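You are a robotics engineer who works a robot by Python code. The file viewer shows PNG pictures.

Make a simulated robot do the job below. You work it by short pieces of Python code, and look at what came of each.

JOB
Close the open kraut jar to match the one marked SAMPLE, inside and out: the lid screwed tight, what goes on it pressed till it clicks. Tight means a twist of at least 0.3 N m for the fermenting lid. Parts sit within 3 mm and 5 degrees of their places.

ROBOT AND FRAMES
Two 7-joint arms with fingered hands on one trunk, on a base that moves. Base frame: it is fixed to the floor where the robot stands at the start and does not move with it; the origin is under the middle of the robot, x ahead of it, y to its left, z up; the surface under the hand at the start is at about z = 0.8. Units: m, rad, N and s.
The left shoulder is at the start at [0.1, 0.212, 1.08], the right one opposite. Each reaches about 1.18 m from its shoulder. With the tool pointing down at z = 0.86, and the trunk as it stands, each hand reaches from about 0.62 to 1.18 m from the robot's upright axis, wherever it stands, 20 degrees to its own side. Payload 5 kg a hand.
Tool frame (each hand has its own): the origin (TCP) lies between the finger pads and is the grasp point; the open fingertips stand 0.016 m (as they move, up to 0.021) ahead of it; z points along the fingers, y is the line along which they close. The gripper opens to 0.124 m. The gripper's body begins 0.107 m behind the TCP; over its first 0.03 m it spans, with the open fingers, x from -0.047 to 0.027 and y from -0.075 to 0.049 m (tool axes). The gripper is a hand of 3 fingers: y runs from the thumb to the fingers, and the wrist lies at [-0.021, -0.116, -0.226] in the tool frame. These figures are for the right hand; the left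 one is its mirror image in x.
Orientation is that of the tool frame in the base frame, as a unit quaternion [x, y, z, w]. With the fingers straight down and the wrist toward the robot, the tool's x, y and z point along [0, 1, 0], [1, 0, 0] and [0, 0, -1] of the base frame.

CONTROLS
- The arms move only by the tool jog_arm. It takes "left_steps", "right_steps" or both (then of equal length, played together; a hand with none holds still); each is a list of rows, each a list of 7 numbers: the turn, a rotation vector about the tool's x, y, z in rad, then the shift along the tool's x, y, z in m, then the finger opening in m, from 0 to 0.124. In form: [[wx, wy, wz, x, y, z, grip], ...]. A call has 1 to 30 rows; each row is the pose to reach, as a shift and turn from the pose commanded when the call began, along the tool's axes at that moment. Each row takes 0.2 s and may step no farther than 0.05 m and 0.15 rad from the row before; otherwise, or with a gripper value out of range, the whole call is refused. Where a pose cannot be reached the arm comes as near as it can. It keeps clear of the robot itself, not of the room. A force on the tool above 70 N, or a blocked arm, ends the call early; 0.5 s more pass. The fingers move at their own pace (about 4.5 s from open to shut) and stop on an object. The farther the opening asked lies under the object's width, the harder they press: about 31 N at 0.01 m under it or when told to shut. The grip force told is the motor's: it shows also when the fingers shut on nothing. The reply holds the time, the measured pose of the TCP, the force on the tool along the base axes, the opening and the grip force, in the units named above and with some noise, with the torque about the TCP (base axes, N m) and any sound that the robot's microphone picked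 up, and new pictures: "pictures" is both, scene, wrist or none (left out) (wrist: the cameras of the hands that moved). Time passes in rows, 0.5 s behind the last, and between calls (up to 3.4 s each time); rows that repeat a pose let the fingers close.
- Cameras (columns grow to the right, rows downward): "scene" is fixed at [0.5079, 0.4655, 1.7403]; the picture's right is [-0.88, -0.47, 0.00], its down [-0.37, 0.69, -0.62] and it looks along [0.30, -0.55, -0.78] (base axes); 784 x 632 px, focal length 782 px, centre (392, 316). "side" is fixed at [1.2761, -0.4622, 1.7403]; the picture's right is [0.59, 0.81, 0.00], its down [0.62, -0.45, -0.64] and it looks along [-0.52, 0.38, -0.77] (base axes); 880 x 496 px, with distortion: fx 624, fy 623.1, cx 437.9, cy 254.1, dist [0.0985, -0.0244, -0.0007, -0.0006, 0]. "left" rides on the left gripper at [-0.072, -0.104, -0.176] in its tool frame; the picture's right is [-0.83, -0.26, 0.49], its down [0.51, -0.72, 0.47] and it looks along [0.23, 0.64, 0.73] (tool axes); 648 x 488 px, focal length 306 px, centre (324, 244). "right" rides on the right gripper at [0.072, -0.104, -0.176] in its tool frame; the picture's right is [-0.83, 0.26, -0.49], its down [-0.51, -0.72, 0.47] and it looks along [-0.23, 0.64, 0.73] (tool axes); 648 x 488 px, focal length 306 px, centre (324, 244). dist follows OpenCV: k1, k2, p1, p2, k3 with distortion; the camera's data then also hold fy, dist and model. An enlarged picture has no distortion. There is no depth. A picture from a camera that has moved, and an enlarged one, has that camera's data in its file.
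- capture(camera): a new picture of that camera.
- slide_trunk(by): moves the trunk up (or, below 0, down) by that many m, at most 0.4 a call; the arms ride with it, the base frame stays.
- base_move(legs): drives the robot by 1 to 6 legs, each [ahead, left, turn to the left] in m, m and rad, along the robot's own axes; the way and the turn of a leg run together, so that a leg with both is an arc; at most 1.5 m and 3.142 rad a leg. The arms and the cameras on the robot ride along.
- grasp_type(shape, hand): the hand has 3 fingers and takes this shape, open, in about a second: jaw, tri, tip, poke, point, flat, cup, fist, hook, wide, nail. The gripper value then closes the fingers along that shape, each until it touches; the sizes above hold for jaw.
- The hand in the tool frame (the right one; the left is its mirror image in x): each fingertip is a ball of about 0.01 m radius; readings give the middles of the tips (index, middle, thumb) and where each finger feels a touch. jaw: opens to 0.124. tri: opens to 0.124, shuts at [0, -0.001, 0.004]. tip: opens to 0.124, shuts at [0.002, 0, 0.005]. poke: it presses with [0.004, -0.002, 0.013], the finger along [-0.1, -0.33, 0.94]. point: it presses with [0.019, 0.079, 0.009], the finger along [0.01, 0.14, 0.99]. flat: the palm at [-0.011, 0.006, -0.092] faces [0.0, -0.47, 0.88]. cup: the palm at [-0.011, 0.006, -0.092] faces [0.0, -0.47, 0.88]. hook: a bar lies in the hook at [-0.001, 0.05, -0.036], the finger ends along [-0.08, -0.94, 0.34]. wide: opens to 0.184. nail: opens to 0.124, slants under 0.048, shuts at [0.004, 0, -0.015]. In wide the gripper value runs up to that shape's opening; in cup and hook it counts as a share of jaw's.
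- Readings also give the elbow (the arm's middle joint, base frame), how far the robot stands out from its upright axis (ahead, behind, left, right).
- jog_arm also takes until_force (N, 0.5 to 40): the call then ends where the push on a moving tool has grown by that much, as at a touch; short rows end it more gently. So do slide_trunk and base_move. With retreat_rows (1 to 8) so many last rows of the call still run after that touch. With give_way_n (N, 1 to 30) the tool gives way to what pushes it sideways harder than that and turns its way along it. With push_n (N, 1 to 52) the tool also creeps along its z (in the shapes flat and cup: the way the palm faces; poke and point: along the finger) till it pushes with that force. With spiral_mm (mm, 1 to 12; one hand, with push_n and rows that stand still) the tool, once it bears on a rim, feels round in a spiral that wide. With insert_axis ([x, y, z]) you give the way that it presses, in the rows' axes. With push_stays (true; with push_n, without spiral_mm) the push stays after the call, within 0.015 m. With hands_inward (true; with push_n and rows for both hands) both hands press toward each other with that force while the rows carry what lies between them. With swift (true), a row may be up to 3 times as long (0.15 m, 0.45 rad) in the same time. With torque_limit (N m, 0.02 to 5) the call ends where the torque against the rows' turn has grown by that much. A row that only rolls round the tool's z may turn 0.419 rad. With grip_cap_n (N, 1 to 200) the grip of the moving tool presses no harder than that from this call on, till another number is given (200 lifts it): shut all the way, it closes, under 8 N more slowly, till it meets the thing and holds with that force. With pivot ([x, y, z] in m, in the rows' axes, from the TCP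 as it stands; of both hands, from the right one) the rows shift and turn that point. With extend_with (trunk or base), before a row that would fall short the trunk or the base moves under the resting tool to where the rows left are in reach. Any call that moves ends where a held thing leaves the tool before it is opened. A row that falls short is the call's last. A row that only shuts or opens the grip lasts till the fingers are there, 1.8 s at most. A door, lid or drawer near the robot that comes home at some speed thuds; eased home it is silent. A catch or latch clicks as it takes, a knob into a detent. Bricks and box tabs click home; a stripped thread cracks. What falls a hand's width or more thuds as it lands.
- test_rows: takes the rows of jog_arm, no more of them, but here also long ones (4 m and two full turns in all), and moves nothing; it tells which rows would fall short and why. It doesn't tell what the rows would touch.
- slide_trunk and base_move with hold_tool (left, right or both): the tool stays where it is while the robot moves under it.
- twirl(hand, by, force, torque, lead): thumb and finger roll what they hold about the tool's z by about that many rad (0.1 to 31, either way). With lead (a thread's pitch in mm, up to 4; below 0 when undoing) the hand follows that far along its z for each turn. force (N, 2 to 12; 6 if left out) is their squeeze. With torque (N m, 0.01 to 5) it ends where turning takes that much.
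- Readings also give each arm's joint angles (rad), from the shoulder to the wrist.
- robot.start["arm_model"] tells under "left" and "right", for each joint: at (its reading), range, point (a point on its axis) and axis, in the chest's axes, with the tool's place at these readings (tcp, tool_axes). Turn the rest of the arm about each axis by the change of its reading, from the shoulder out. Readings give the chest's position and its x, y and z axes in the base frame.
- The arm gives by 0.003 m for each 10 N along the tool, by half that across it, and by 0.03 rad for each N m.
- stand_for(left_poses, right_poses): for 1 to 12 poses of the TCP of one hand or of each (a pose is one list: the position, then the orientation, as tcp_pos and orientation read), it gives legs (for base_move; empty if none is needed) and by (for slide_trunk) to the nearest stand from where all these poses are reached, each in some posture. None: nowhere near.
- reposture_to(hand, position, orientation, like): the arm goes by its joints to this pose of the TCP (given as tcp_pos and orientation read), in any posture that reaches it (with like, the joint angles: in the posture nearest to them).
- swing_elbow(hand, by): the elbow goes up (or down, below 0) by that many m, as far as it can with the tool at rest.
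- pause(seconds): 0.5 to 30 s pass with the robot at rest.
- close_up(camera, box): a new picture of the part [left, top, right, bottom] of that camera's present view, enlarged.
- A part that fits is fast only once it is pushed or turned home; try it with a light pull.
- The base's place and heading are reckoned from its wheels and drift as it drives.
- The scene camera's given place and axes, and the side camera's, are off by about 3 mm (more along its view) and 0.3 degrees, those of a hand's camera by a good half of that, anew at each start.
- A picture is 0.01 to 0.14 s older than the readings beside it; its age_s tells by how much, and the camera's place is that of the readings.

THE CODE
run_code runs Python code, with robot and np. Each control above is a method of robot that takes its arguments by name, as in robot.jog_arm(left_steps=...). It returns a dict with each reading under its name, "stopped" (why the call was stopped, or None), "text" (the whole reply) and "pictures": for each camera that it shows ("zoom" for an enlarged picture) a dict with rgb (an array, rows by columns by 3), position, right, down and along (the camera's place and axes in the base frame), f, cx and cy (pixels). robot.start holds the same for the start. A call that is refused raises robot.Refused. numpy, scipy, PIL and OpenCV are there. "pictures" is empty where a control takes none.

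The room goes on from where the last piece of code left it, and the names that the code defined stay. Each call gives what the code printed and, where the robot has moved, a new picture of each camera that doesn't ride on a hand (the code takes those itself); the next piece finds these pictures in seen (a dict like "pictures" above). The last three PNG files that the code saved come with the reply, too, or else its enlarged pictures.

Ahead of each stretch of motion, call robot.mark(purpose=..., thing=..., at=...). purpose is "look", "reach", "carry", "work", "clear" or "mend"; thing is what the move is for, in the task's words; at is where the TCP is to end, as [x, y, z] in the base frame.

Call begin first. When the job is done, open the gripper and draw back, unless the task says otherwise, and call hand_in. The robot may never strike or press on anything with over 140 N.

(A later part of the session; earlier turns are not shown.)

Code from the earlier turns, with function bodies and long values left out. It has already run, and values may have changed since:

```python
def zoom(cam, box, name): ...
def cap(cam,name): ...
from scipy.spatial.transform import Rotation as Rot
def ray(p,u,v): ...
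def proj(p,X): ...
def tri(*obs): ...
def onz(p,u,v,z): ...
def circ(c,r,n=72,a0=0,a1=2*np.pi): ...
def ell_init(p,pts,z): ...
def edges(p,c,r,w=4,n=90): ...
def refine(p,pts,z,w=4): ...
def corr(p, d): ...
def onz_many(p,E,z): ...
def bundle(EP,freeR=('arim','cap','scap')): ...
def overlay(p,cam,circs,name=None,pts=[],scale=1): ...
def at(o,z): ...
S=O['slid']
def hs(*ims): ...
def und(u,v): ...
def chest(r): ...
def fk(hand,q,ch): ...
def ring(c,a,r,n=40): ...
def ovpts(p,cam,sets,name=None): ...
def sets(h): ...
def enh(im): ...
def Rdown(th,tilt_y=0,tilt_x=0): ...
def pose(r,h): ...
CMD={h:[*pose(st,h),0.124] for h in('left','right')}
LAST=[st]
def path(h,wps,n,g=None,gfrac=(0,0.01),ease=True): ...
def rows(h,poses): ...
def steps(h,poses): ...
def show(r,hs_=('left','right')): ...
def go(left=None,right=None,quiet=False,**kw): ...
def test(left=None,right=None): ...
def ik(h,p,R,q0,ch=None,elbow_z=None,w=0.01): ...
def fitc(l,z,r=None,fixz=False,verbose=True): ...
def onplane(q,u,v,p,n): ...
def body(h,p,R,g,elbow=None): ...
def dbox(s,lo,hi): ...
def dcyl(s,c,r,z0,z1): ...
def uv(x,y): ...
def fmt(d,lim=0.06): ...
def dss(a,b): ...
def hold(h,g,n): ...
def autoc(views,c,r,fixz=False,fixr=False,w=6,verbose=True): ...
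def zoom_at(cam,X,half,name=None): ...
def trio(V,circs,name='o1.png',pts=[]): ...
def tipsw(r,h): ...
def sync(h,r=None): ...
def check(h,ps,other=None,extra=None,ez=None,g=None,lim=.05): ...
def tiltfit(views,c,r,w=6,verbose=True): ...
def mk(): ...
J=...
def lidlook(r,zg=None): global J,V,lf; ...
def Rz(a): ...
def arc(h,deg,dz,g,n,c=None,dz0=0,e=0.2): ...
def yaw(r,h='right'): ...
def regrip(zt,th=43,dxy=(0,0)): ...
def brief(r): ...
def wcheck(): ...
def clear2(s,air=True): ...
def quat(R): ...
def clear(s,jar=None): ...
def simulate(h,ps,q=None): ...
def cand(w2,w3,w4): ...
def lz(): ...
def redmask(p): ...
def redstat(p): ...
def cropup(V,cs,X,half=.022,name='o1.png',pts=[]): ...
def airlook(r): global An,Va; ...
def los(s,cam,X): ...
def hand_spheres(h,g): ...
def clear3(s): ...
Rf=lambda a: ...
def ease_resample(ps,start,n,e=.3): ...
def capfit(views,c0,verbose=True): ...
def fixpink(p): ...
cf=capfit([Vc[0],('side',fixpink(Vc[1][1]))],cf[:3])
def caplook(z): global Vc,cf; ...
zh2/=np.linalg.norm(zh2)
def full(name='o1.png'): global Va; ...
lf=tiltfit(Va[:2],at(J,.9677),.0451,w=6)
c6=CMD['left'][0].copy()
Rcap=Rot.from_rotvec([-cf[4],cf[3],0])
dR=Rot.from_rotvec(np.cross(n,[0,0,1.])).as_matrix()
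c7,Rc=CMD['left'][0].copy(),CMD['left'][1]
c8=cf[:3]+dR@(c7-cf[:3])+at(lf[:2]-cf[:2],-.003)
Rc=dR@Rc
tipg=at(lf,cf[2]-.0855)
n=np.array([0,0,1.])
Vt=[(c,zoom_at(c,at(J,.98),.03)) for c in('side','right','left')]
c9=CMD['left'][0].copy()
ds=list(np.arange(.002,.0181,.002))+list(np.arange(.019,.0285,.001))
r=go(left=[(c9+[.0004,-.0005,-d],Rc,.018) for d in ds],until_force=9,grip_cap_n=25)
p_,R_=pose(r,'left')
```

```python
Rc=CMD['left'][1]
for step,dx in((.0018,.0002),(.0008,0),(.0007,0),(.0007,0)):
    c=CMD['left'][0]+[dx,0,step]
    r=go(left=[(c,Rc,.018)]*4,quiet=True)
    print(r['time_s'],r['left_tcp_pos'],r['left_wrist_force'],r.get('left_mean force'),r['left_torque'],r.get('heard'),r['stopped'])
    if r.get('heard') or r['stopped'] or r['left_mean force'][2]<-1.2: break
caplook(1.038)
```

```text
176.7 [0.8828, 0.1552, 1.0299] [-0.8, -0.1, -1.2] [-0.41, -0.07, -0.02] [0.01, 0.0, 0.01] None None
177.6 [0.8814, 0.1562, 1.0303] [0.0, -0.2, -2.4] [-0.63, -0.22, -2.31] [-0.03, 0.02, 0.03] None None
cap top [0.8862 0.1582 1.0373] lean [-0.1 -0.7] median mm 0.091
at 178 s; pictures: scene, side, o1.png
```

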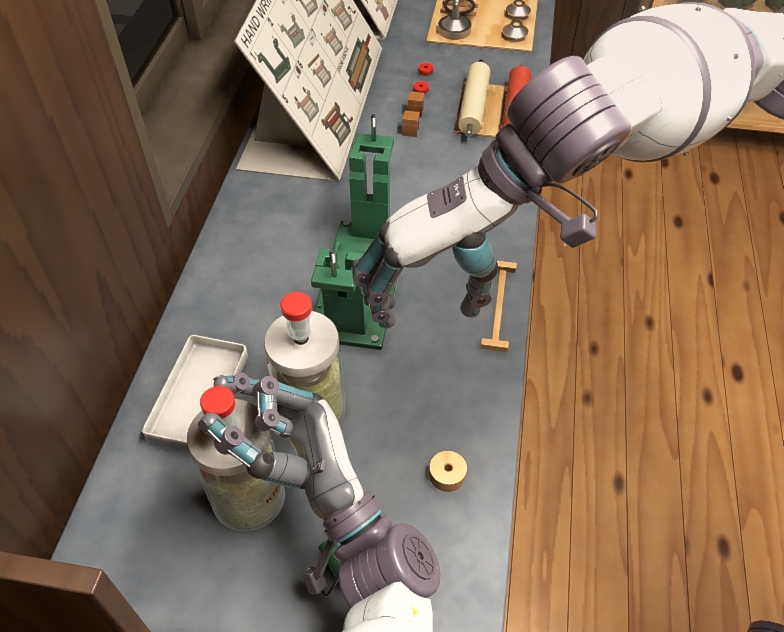

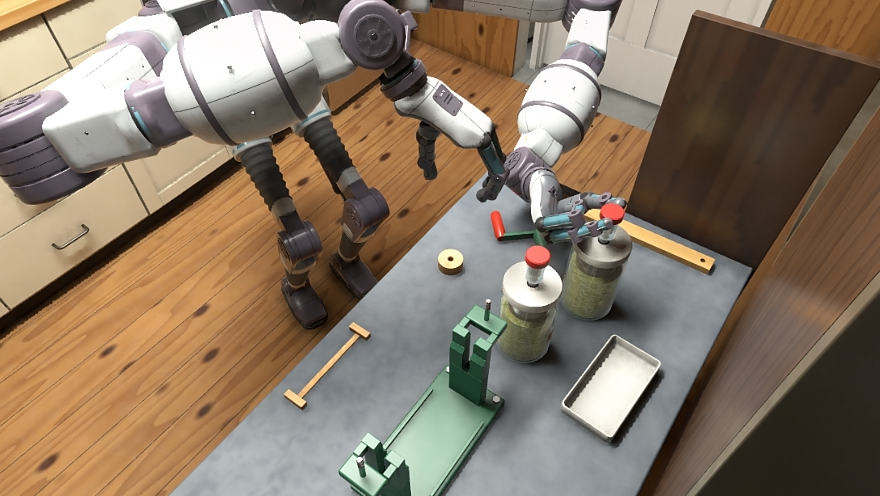

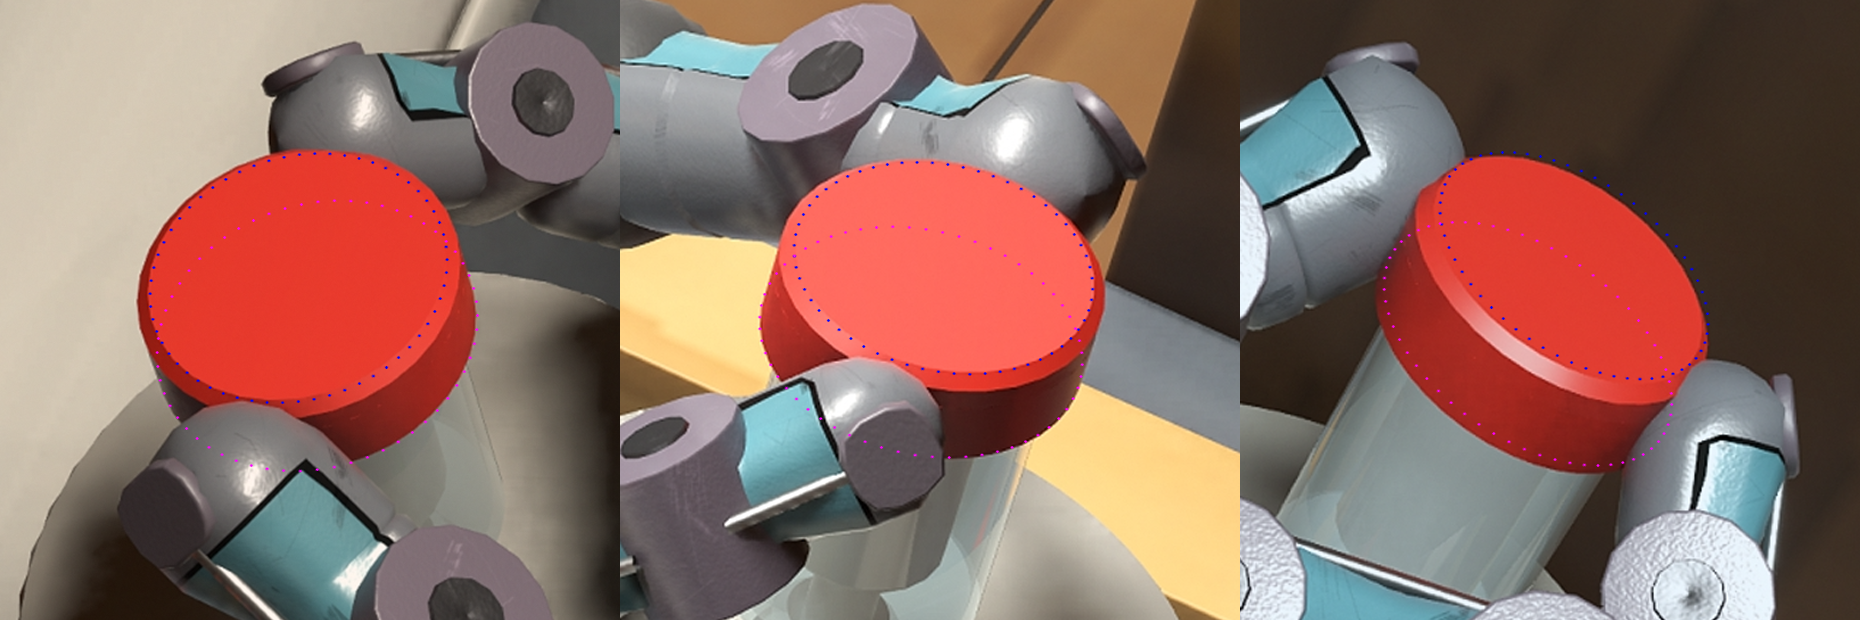

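```python
import inspect
p0,R0,g0=CMD['left']
p1=p0+np.array([0,0,-0.0008])
pa=p1-0.05*zh2+np.array([0,0,0.006]); pb=p1-0.13*zh2+np.array([0,0.05,0.045])
sv=list(CMD['left']); CMD['left']=[p1,R0,0.056]
ps=path('left',[(pa,R0),(pb,R0)],12,g=0.056)
CMD['left']=sv
sim=simulate('left',[(p1,R0,0.056)]+ps)
rb=body('right',*CMD['right'],np.array(LAST[0]['right_elbow']))
for (q,e,el,sp),pp in zip(sim,[(p1,R0,0)]+ps):
    print(np.round(pp[0],3),np.round(q,2),np.round(e,4),np.round(el,2),fmt(clear3(sp)),round(dss(sp,rb),3))
print(robot.test_rows(left_steps=rows('left',[(p1,R0,0.056)]+ps))['text'])
```

```text
[0.883 0.155 1.031] [ 2.15  0.87 -1.85  1.94 -1.   -1.02  0.37] 0.0 [0.43 0.56 1.05] {'table': 0.043, 'sample': 0.036, 'jar': 0.013, 'crank': 0.023, 'lock': 0.01} 0.11
[0.878 0.152 1.031] [ 2.15  0.87 -1.85  1.95 -0.99 -1.03  0.36] 0.0 [0.43 0.56 1.05] {'table': 0.043, 'sample': 0.036, 'jar': 0.017, 'crank': 0.023, 'lock': 0.01} 0.106
[0.872 0.149 1.032] [ 2.15  0.87 -1.85  1.97 -0.98 -1.04  0.34] 0.0 [0.43 0.56 1.05] {'table': 0.043, 'sample': 0.035, 'jar': 0.022, 'crank': 0.023, 'lock': 0.01} 0.102
[0.863 0.144 1.033] [ 2.15  0.87 -1.85  1.99 -0.97 -1.05  0.32] 0.0 [0.43 0.56 1.05] {'table': 0.044, 'sample': 0.035, 'jar': 0.03, 'crank': 0.024, 'lock': 0.014} 0.096
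[0.851 0.14  1.034] [ 2.15  0.88 -1.86  2.02 -0.96 -1.07  0.3 ] 0.0 [0.43 0.56 1.05] {'table': 0.046, 'sample': 0.039, 'jar': 0.039, 'crank': 0.026, 'lock': 0.023} 0.088
[0.836 0.137 1.037] [ 2.15  0.89 -1.86  2.06 -0.95 -1.09  0.27] 0.0 [0.43 0.56 1.05] {'table': 0.049, 'sample': 0.047, 'jar': 0.048, 'crank': 0.029, 'lock': 0.037} 0.08
[0.82  0.138 1.042] [ 2.15  0.91 -1.86  2.11 -0.94 -1.1   0.25] 0.0 [0.42 0.57 1.05] {'table': 0.053, 'sample': 0.059, 'jar': 0.059, 'crank': 0.033, 'lock': 0.05} 0.074
[0.804 0.14  1.048] [ 2.16  0.93 -1.86  2.15 -0.93 -1.11  0.22] 0.0 [0.41 0.57 1.05] {'table': 0.06, 'crank': 0.04} 0.07
[0.79  0.143 1.056] [ 2.17  0.95 -1.86  2.19 -0.92 -1.11  0.2 ] 0.0 [0.41 0.58 1.06] {'crank': 0.047} 0.069
[0.779 0.148 1.063] [ 2.18  0.98 -1.86  2.22 -0.91 -1.11  0.19] 0.0 [0.4  0.59 1.06] {'crank': 0.055} 0.071
[0.771 0.152 1.069] [ 2.19  0.99 -1.86  2.25 -0.9  -1.11  0.18] 0.0 [0.39 0.59 1.06] {} 0.075
[0.766 0.156 1.073] [ 2.19  1.01 -1.86  2.27 -0.9  -1.11  0.18] 0.0 [0.38 0.6  1.07] {} 0.078
[0.762 0.159 1.076] [ 2.2   1.02 -1.86  2.28 -0.89 -1.1   0.17] 0.0 [0.38 0.6  1.07] {} 0.081
every row is in reach
left fingertips at the last pose, as now bent (base frame): [[0.774, 0.139, 1.077], [0.699, 0.14, 1.046], [0.757, 0.185, 1.077]]
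at 178 s; pictures: scene, side
```

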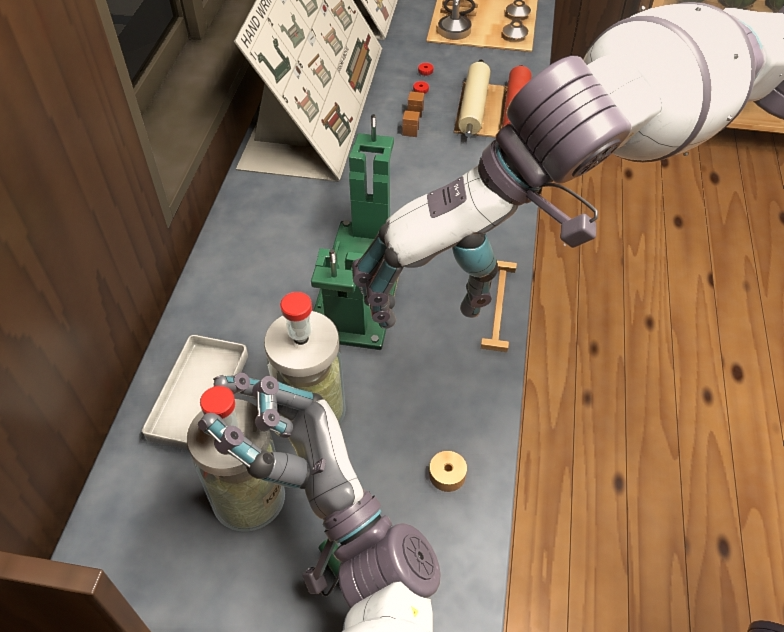

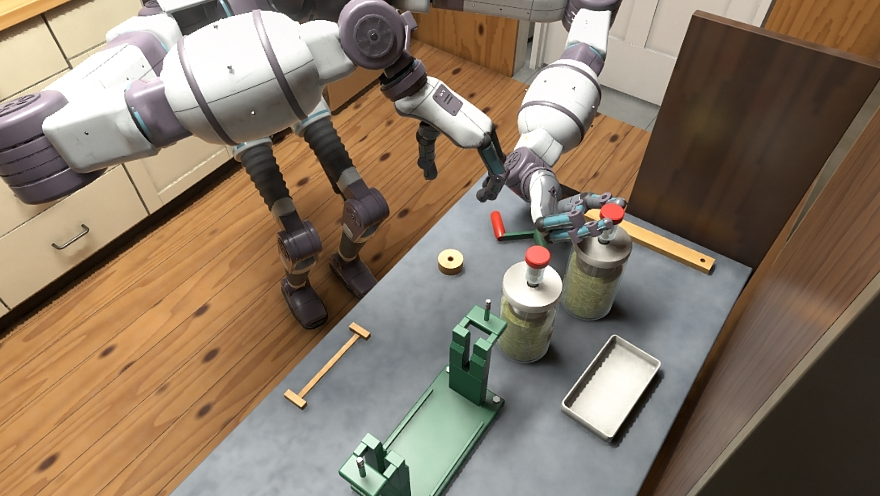

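```python
pa=p1-0.05*zh2+np.array([0,0,0.008]); pb=p1-0.13*zh2+np.array([0,0.07,0.045])
robot.mark(purpose='clear',thing='cap of the airlock on the kraut jar',at=[float(x) for x in pb])
r=go(left=[(p1,R0,0.018),(p1,R0,0.056)],quiet=True); brief(r); print(r['left_fingertips'],r.get('left_touch'))
if not r['stopped'] and r['left_gripper_width']>0.046 and not r.get('heard'):
    ps=path('left',[(pa,R0),(pb,R0)],11,g=0.056)
    r=go(left=ps,quiet=True); brief(r)
```

```text
t 179.4 None yaw 30.0 []
   right [0.7274, -0.0253, 1.0861] F [-0.4, -0.8, 0.1] T [0.0, 0.01, 0.0] w 0.0693 0.0 elbow [0.4672, -0.4964, 1.1992]
   left [0.8819, 0.1557, 1.0299] F [-0.4, -0.9, -0.1] T [-0.01, 0.01, 0.03] w 0.0551 0.2 elbow [0.4303, 0.5559, 1.0541]
[[-0.0002, 0.0363, 0.0049], [0.012, -0.004, -0.0583], [-0.0006, -0.0394, 0.0041]] None
t 182.0 None yaw 30.0 []
   right [0.7273, -0.0251, 1.0862] F [-0.7, 0.3, -0.3] T [-0.01, 0.0, 0.01] w 0.0693 0.0 elbow [0.4672, -0.4964, 1.1992]
   left [0.7608, 0.1795, 1.0759] F [-0.2, 0.5, -0.1] T [0.01, 0.01, -0.01] w 0.0554 0.0 elbow [0.3619, 0.6157, 1.0662]
at 182 s; pictures: scene, side
```

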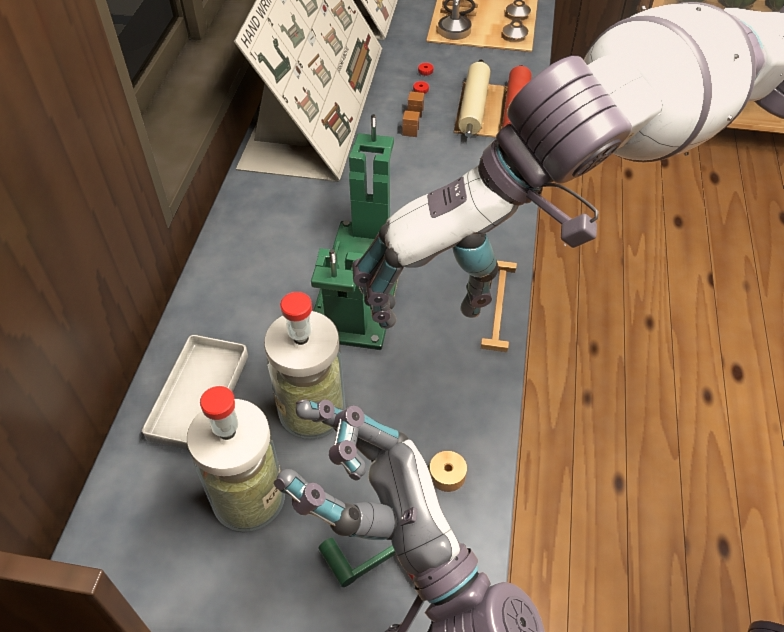

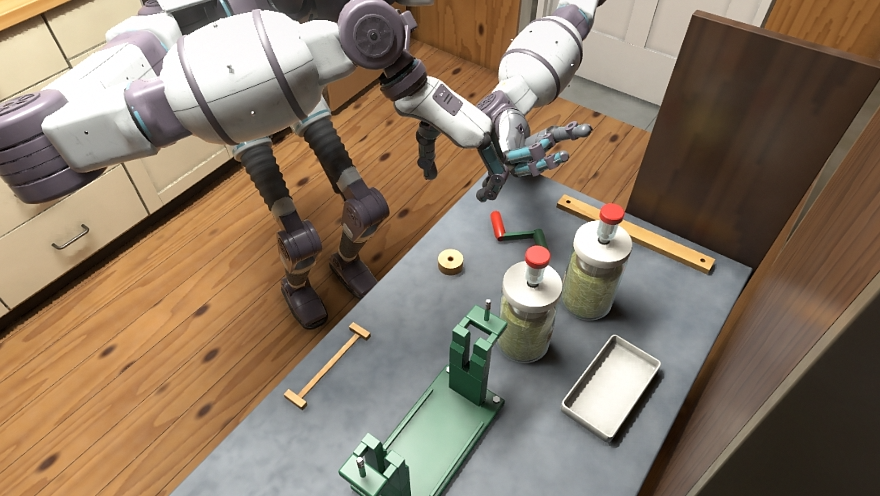

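```python
caplook(1.037)
from PIL import Image
tiles=[]
for c in ('scene','side','left'):
    row=[]
    for o in (J,S):
        try:
            v=zoom_at(c,at(o,0.965),.09)
            row.append(np.array(Image.fromarray(np.uint8(v['rgb'])).resize((600,600))))
        except Exception as e:
            print(c,'fail',e); row.append(np.zeros((600,600,3),np.uint8))
    tiles.append(np.vstack(row))
Image.fromarray(np.hstack(tiles)).save('cmp.png')
v=robot.capture(camera='left')['pictures']['left']; Image.fromarray(np.uint8(v['rgb'])).resize((1296,976)).save('l.png')
```

```text
cap top [0.8862 0.1582 1.0373] lean [-0.1 -0.8] median mm 0.065
at 182 s; pictures: o1.png, cmp.png, l.png
```

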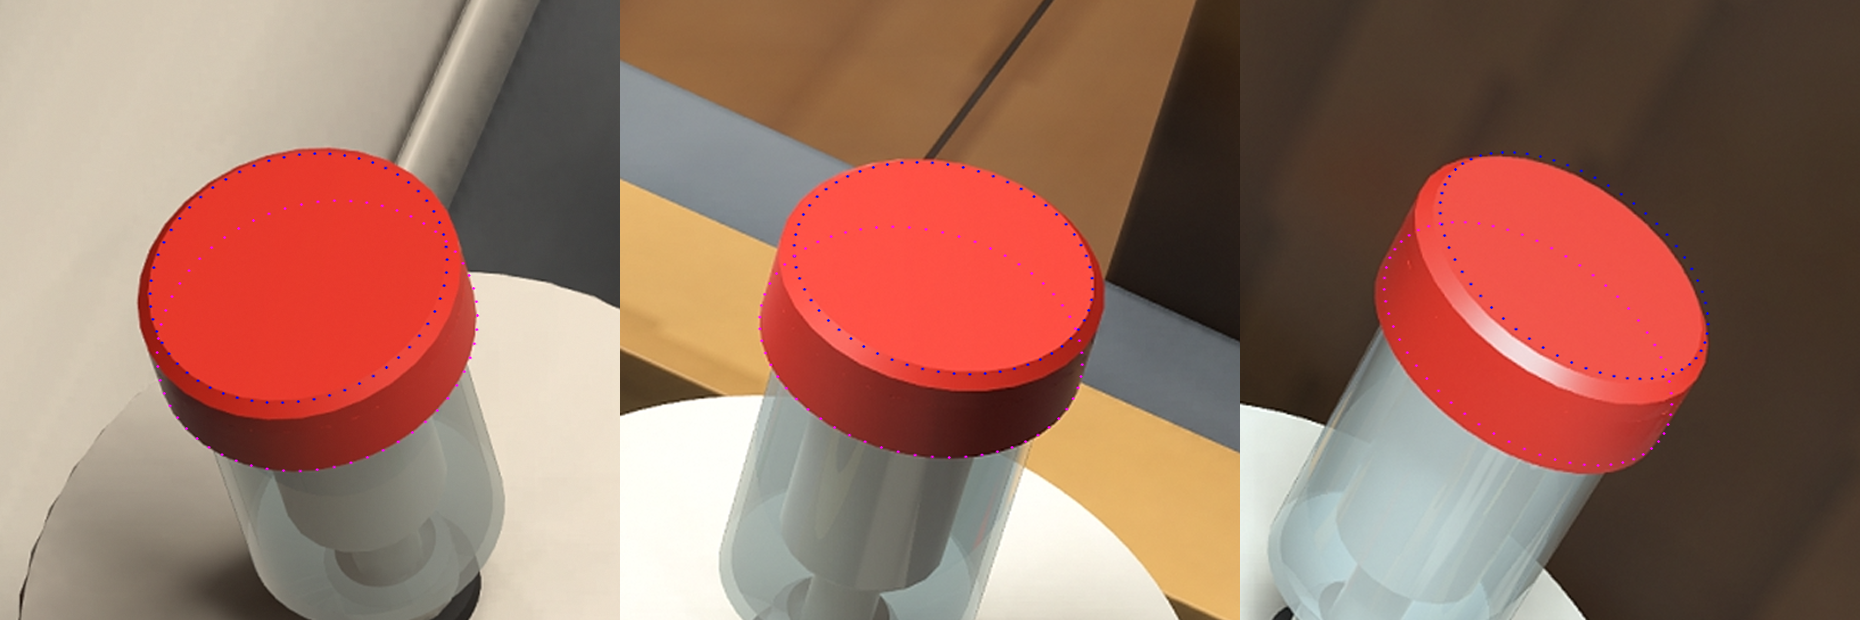

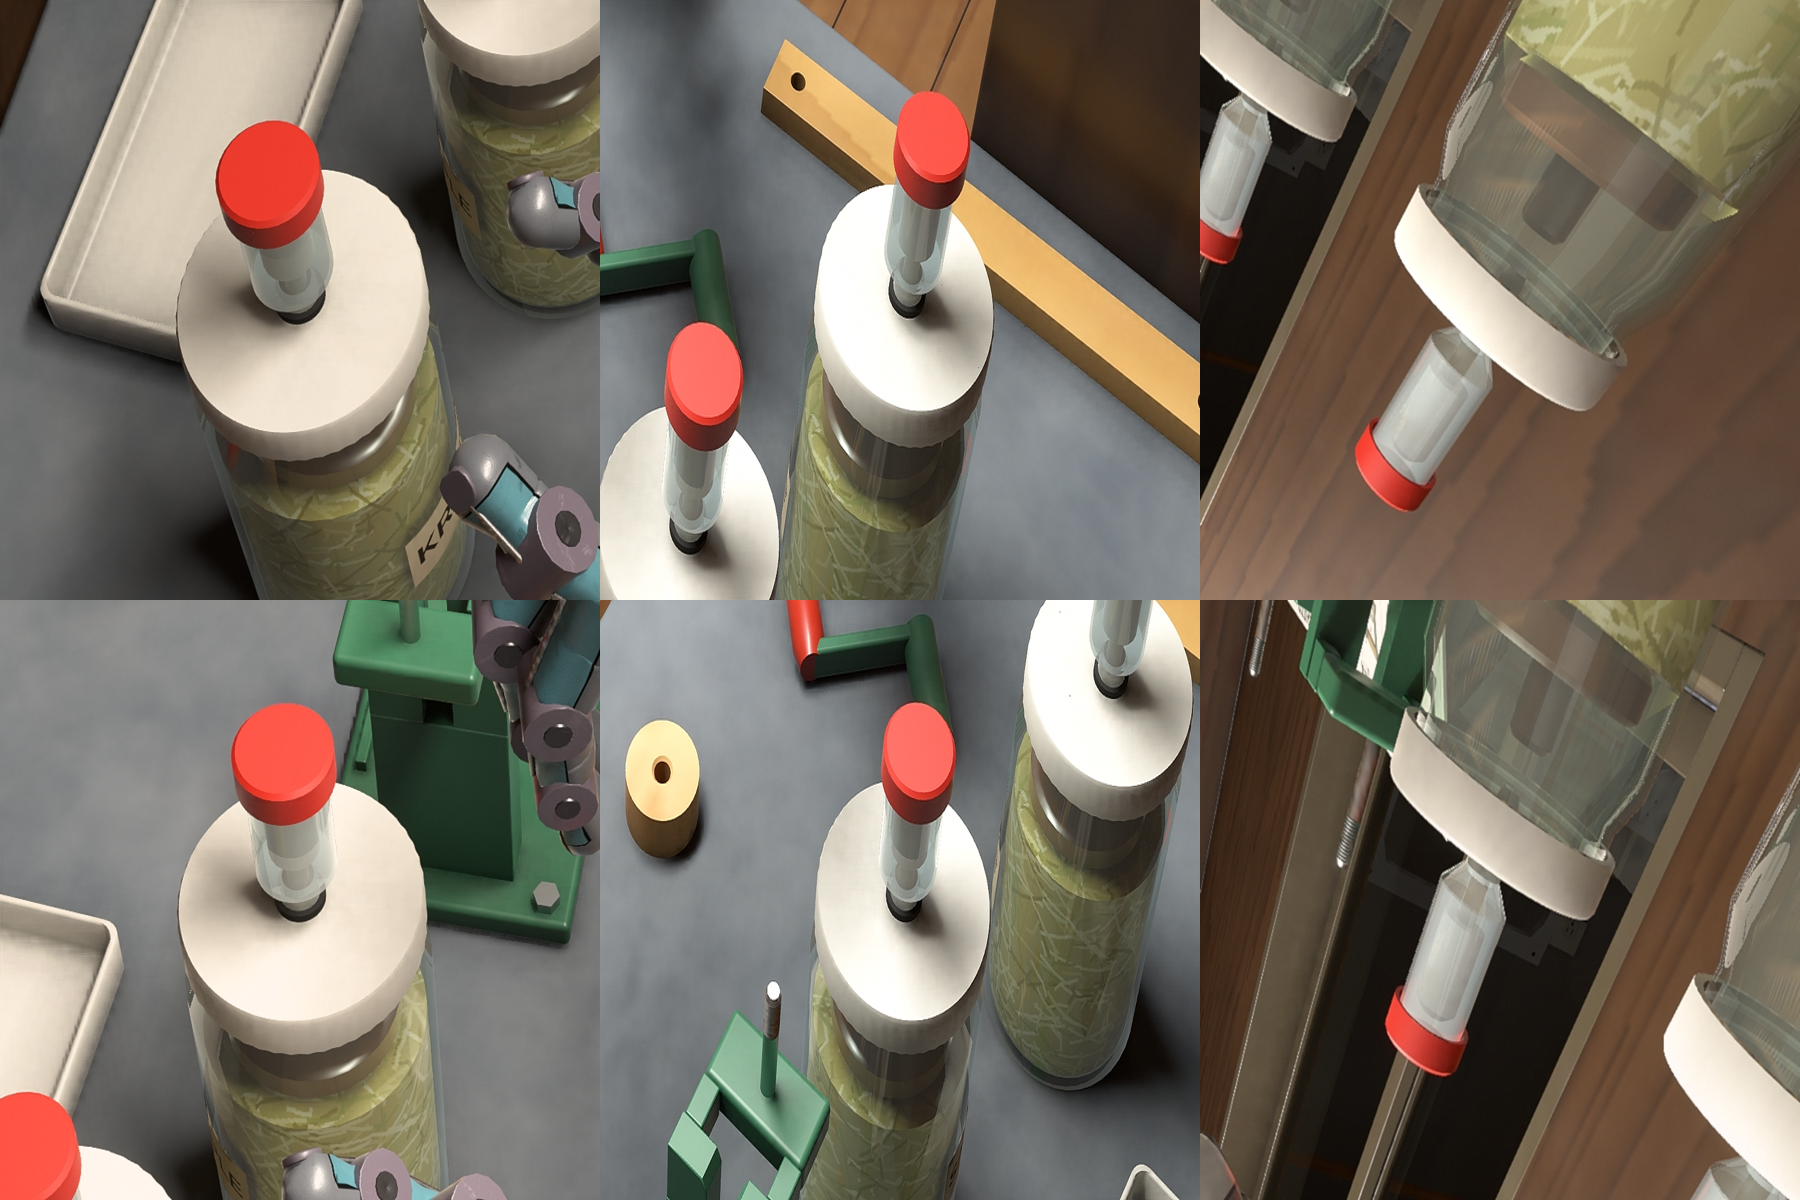

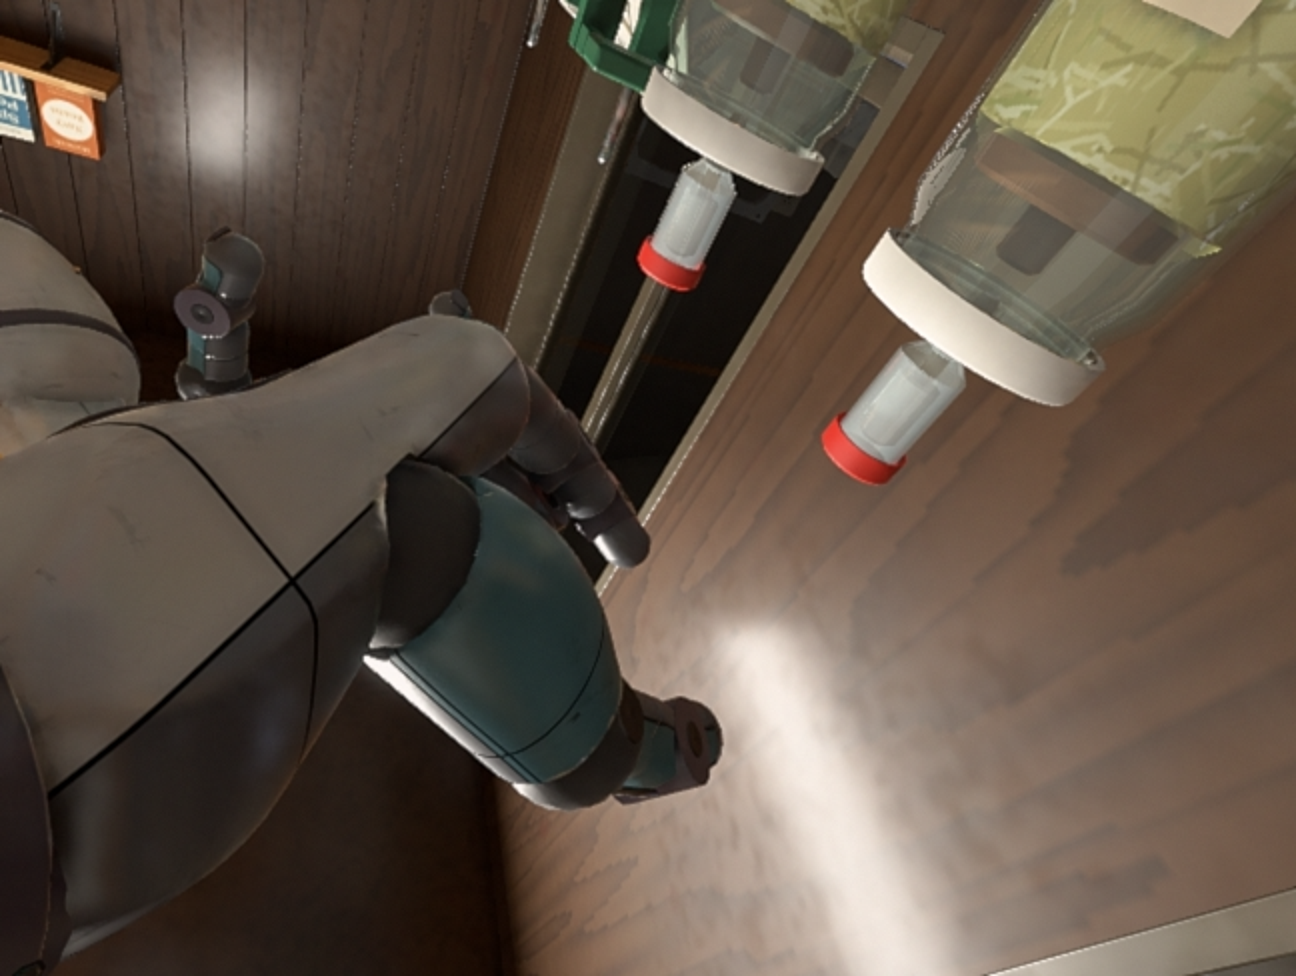

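```python
full('o2.png')
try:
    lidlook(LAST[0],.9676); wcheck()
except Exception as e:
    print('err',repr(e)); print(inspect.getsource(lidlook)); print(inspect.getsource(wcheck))
print(J)
```

```text
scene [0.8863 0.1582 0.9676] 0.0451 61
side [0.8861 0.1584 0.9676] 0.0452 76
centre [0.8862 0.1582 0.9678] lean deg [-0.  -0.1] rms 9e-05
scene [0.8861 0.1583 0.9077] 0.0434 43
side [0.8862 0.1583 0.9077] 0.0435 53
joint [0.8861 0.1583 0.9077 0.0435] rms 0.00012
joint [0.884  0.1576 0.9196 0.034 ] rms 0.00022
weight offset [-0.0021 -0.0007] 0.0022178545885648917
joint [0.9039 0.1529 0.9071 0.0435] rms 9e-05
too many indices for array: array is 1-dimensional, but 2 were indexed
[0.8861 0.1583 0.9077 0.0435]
at 182 s; pictures: o2.png, o1.png
```

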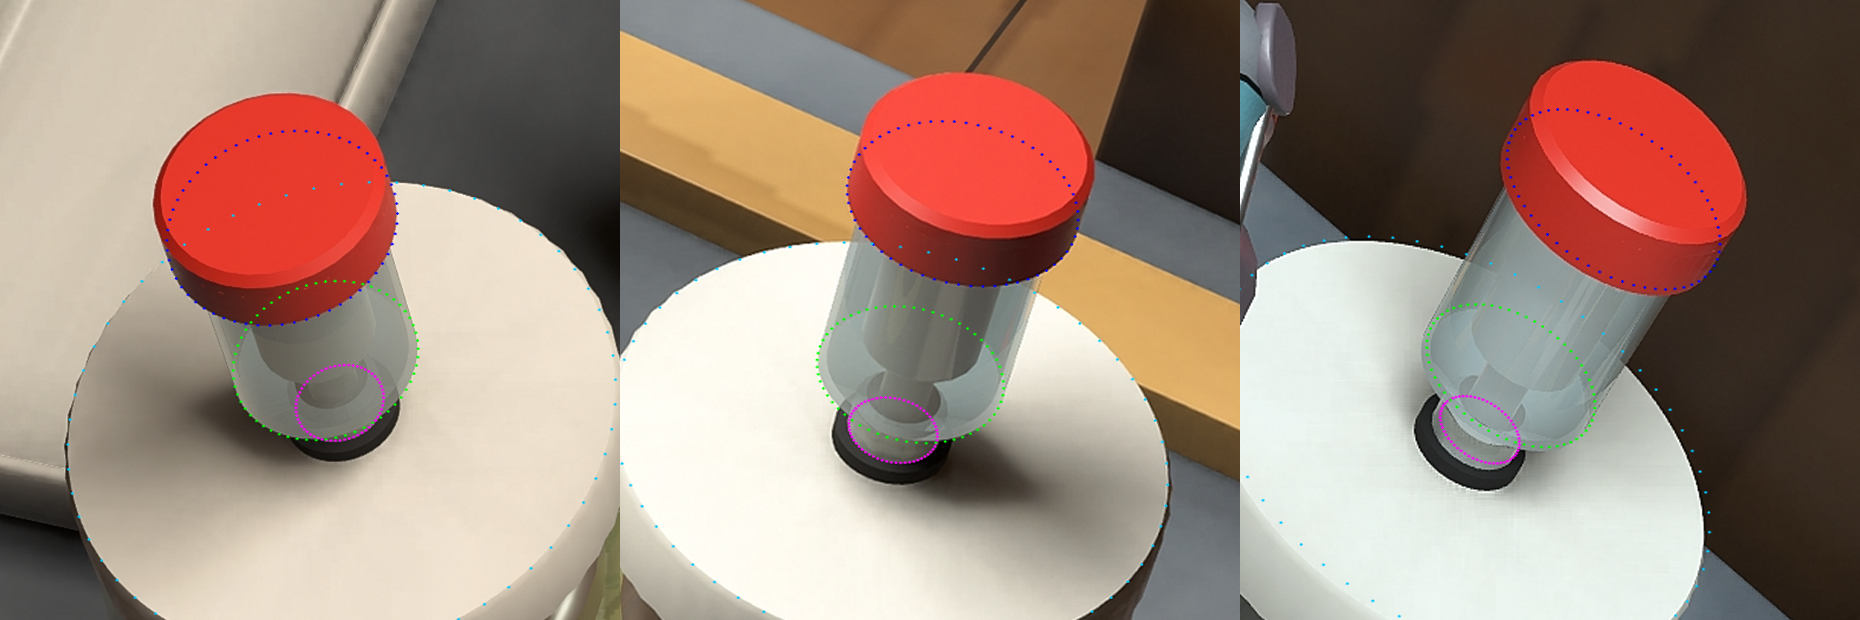

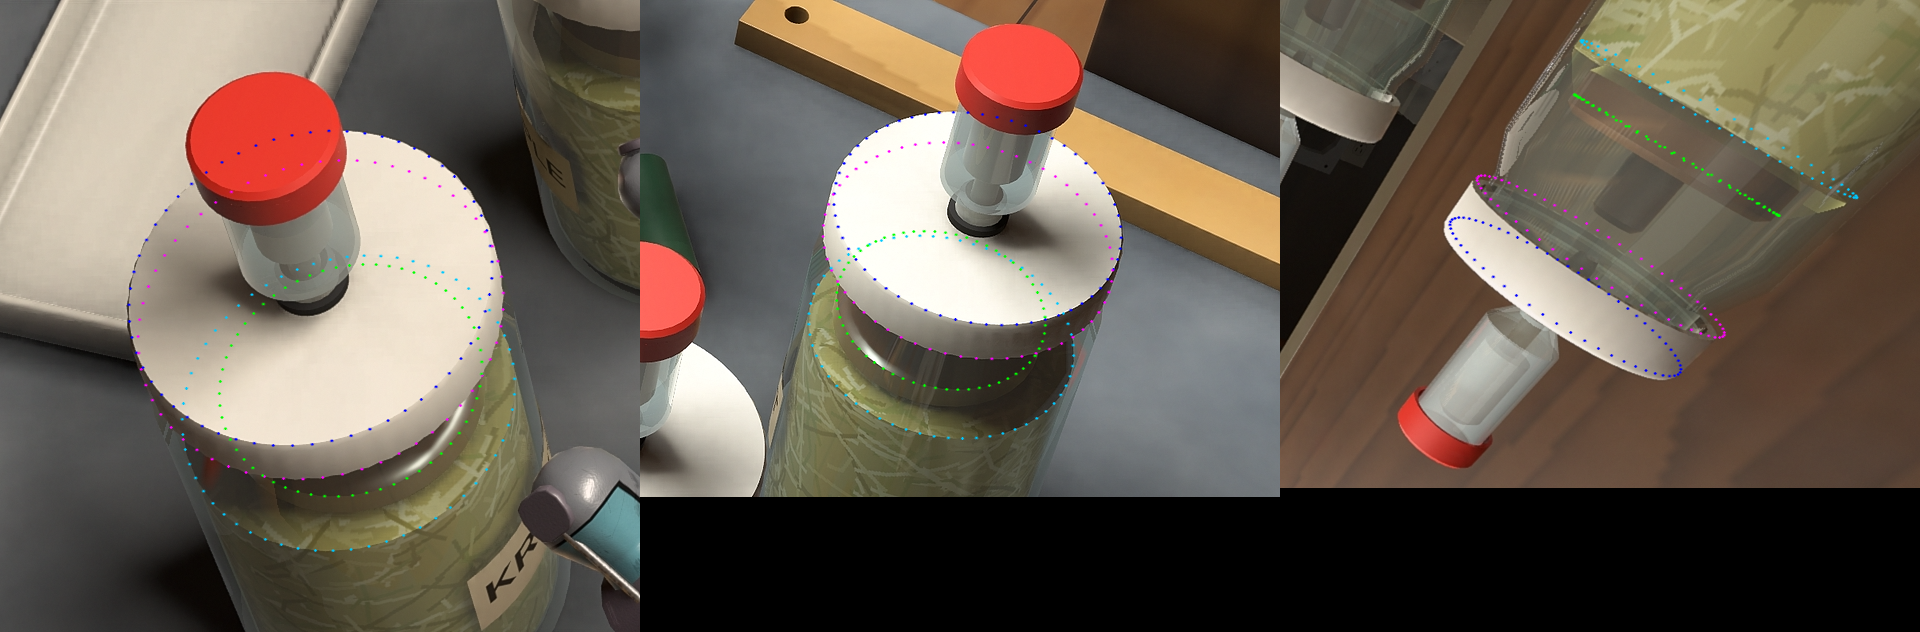

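Request:
hand_in()

```text
Handed in.
```

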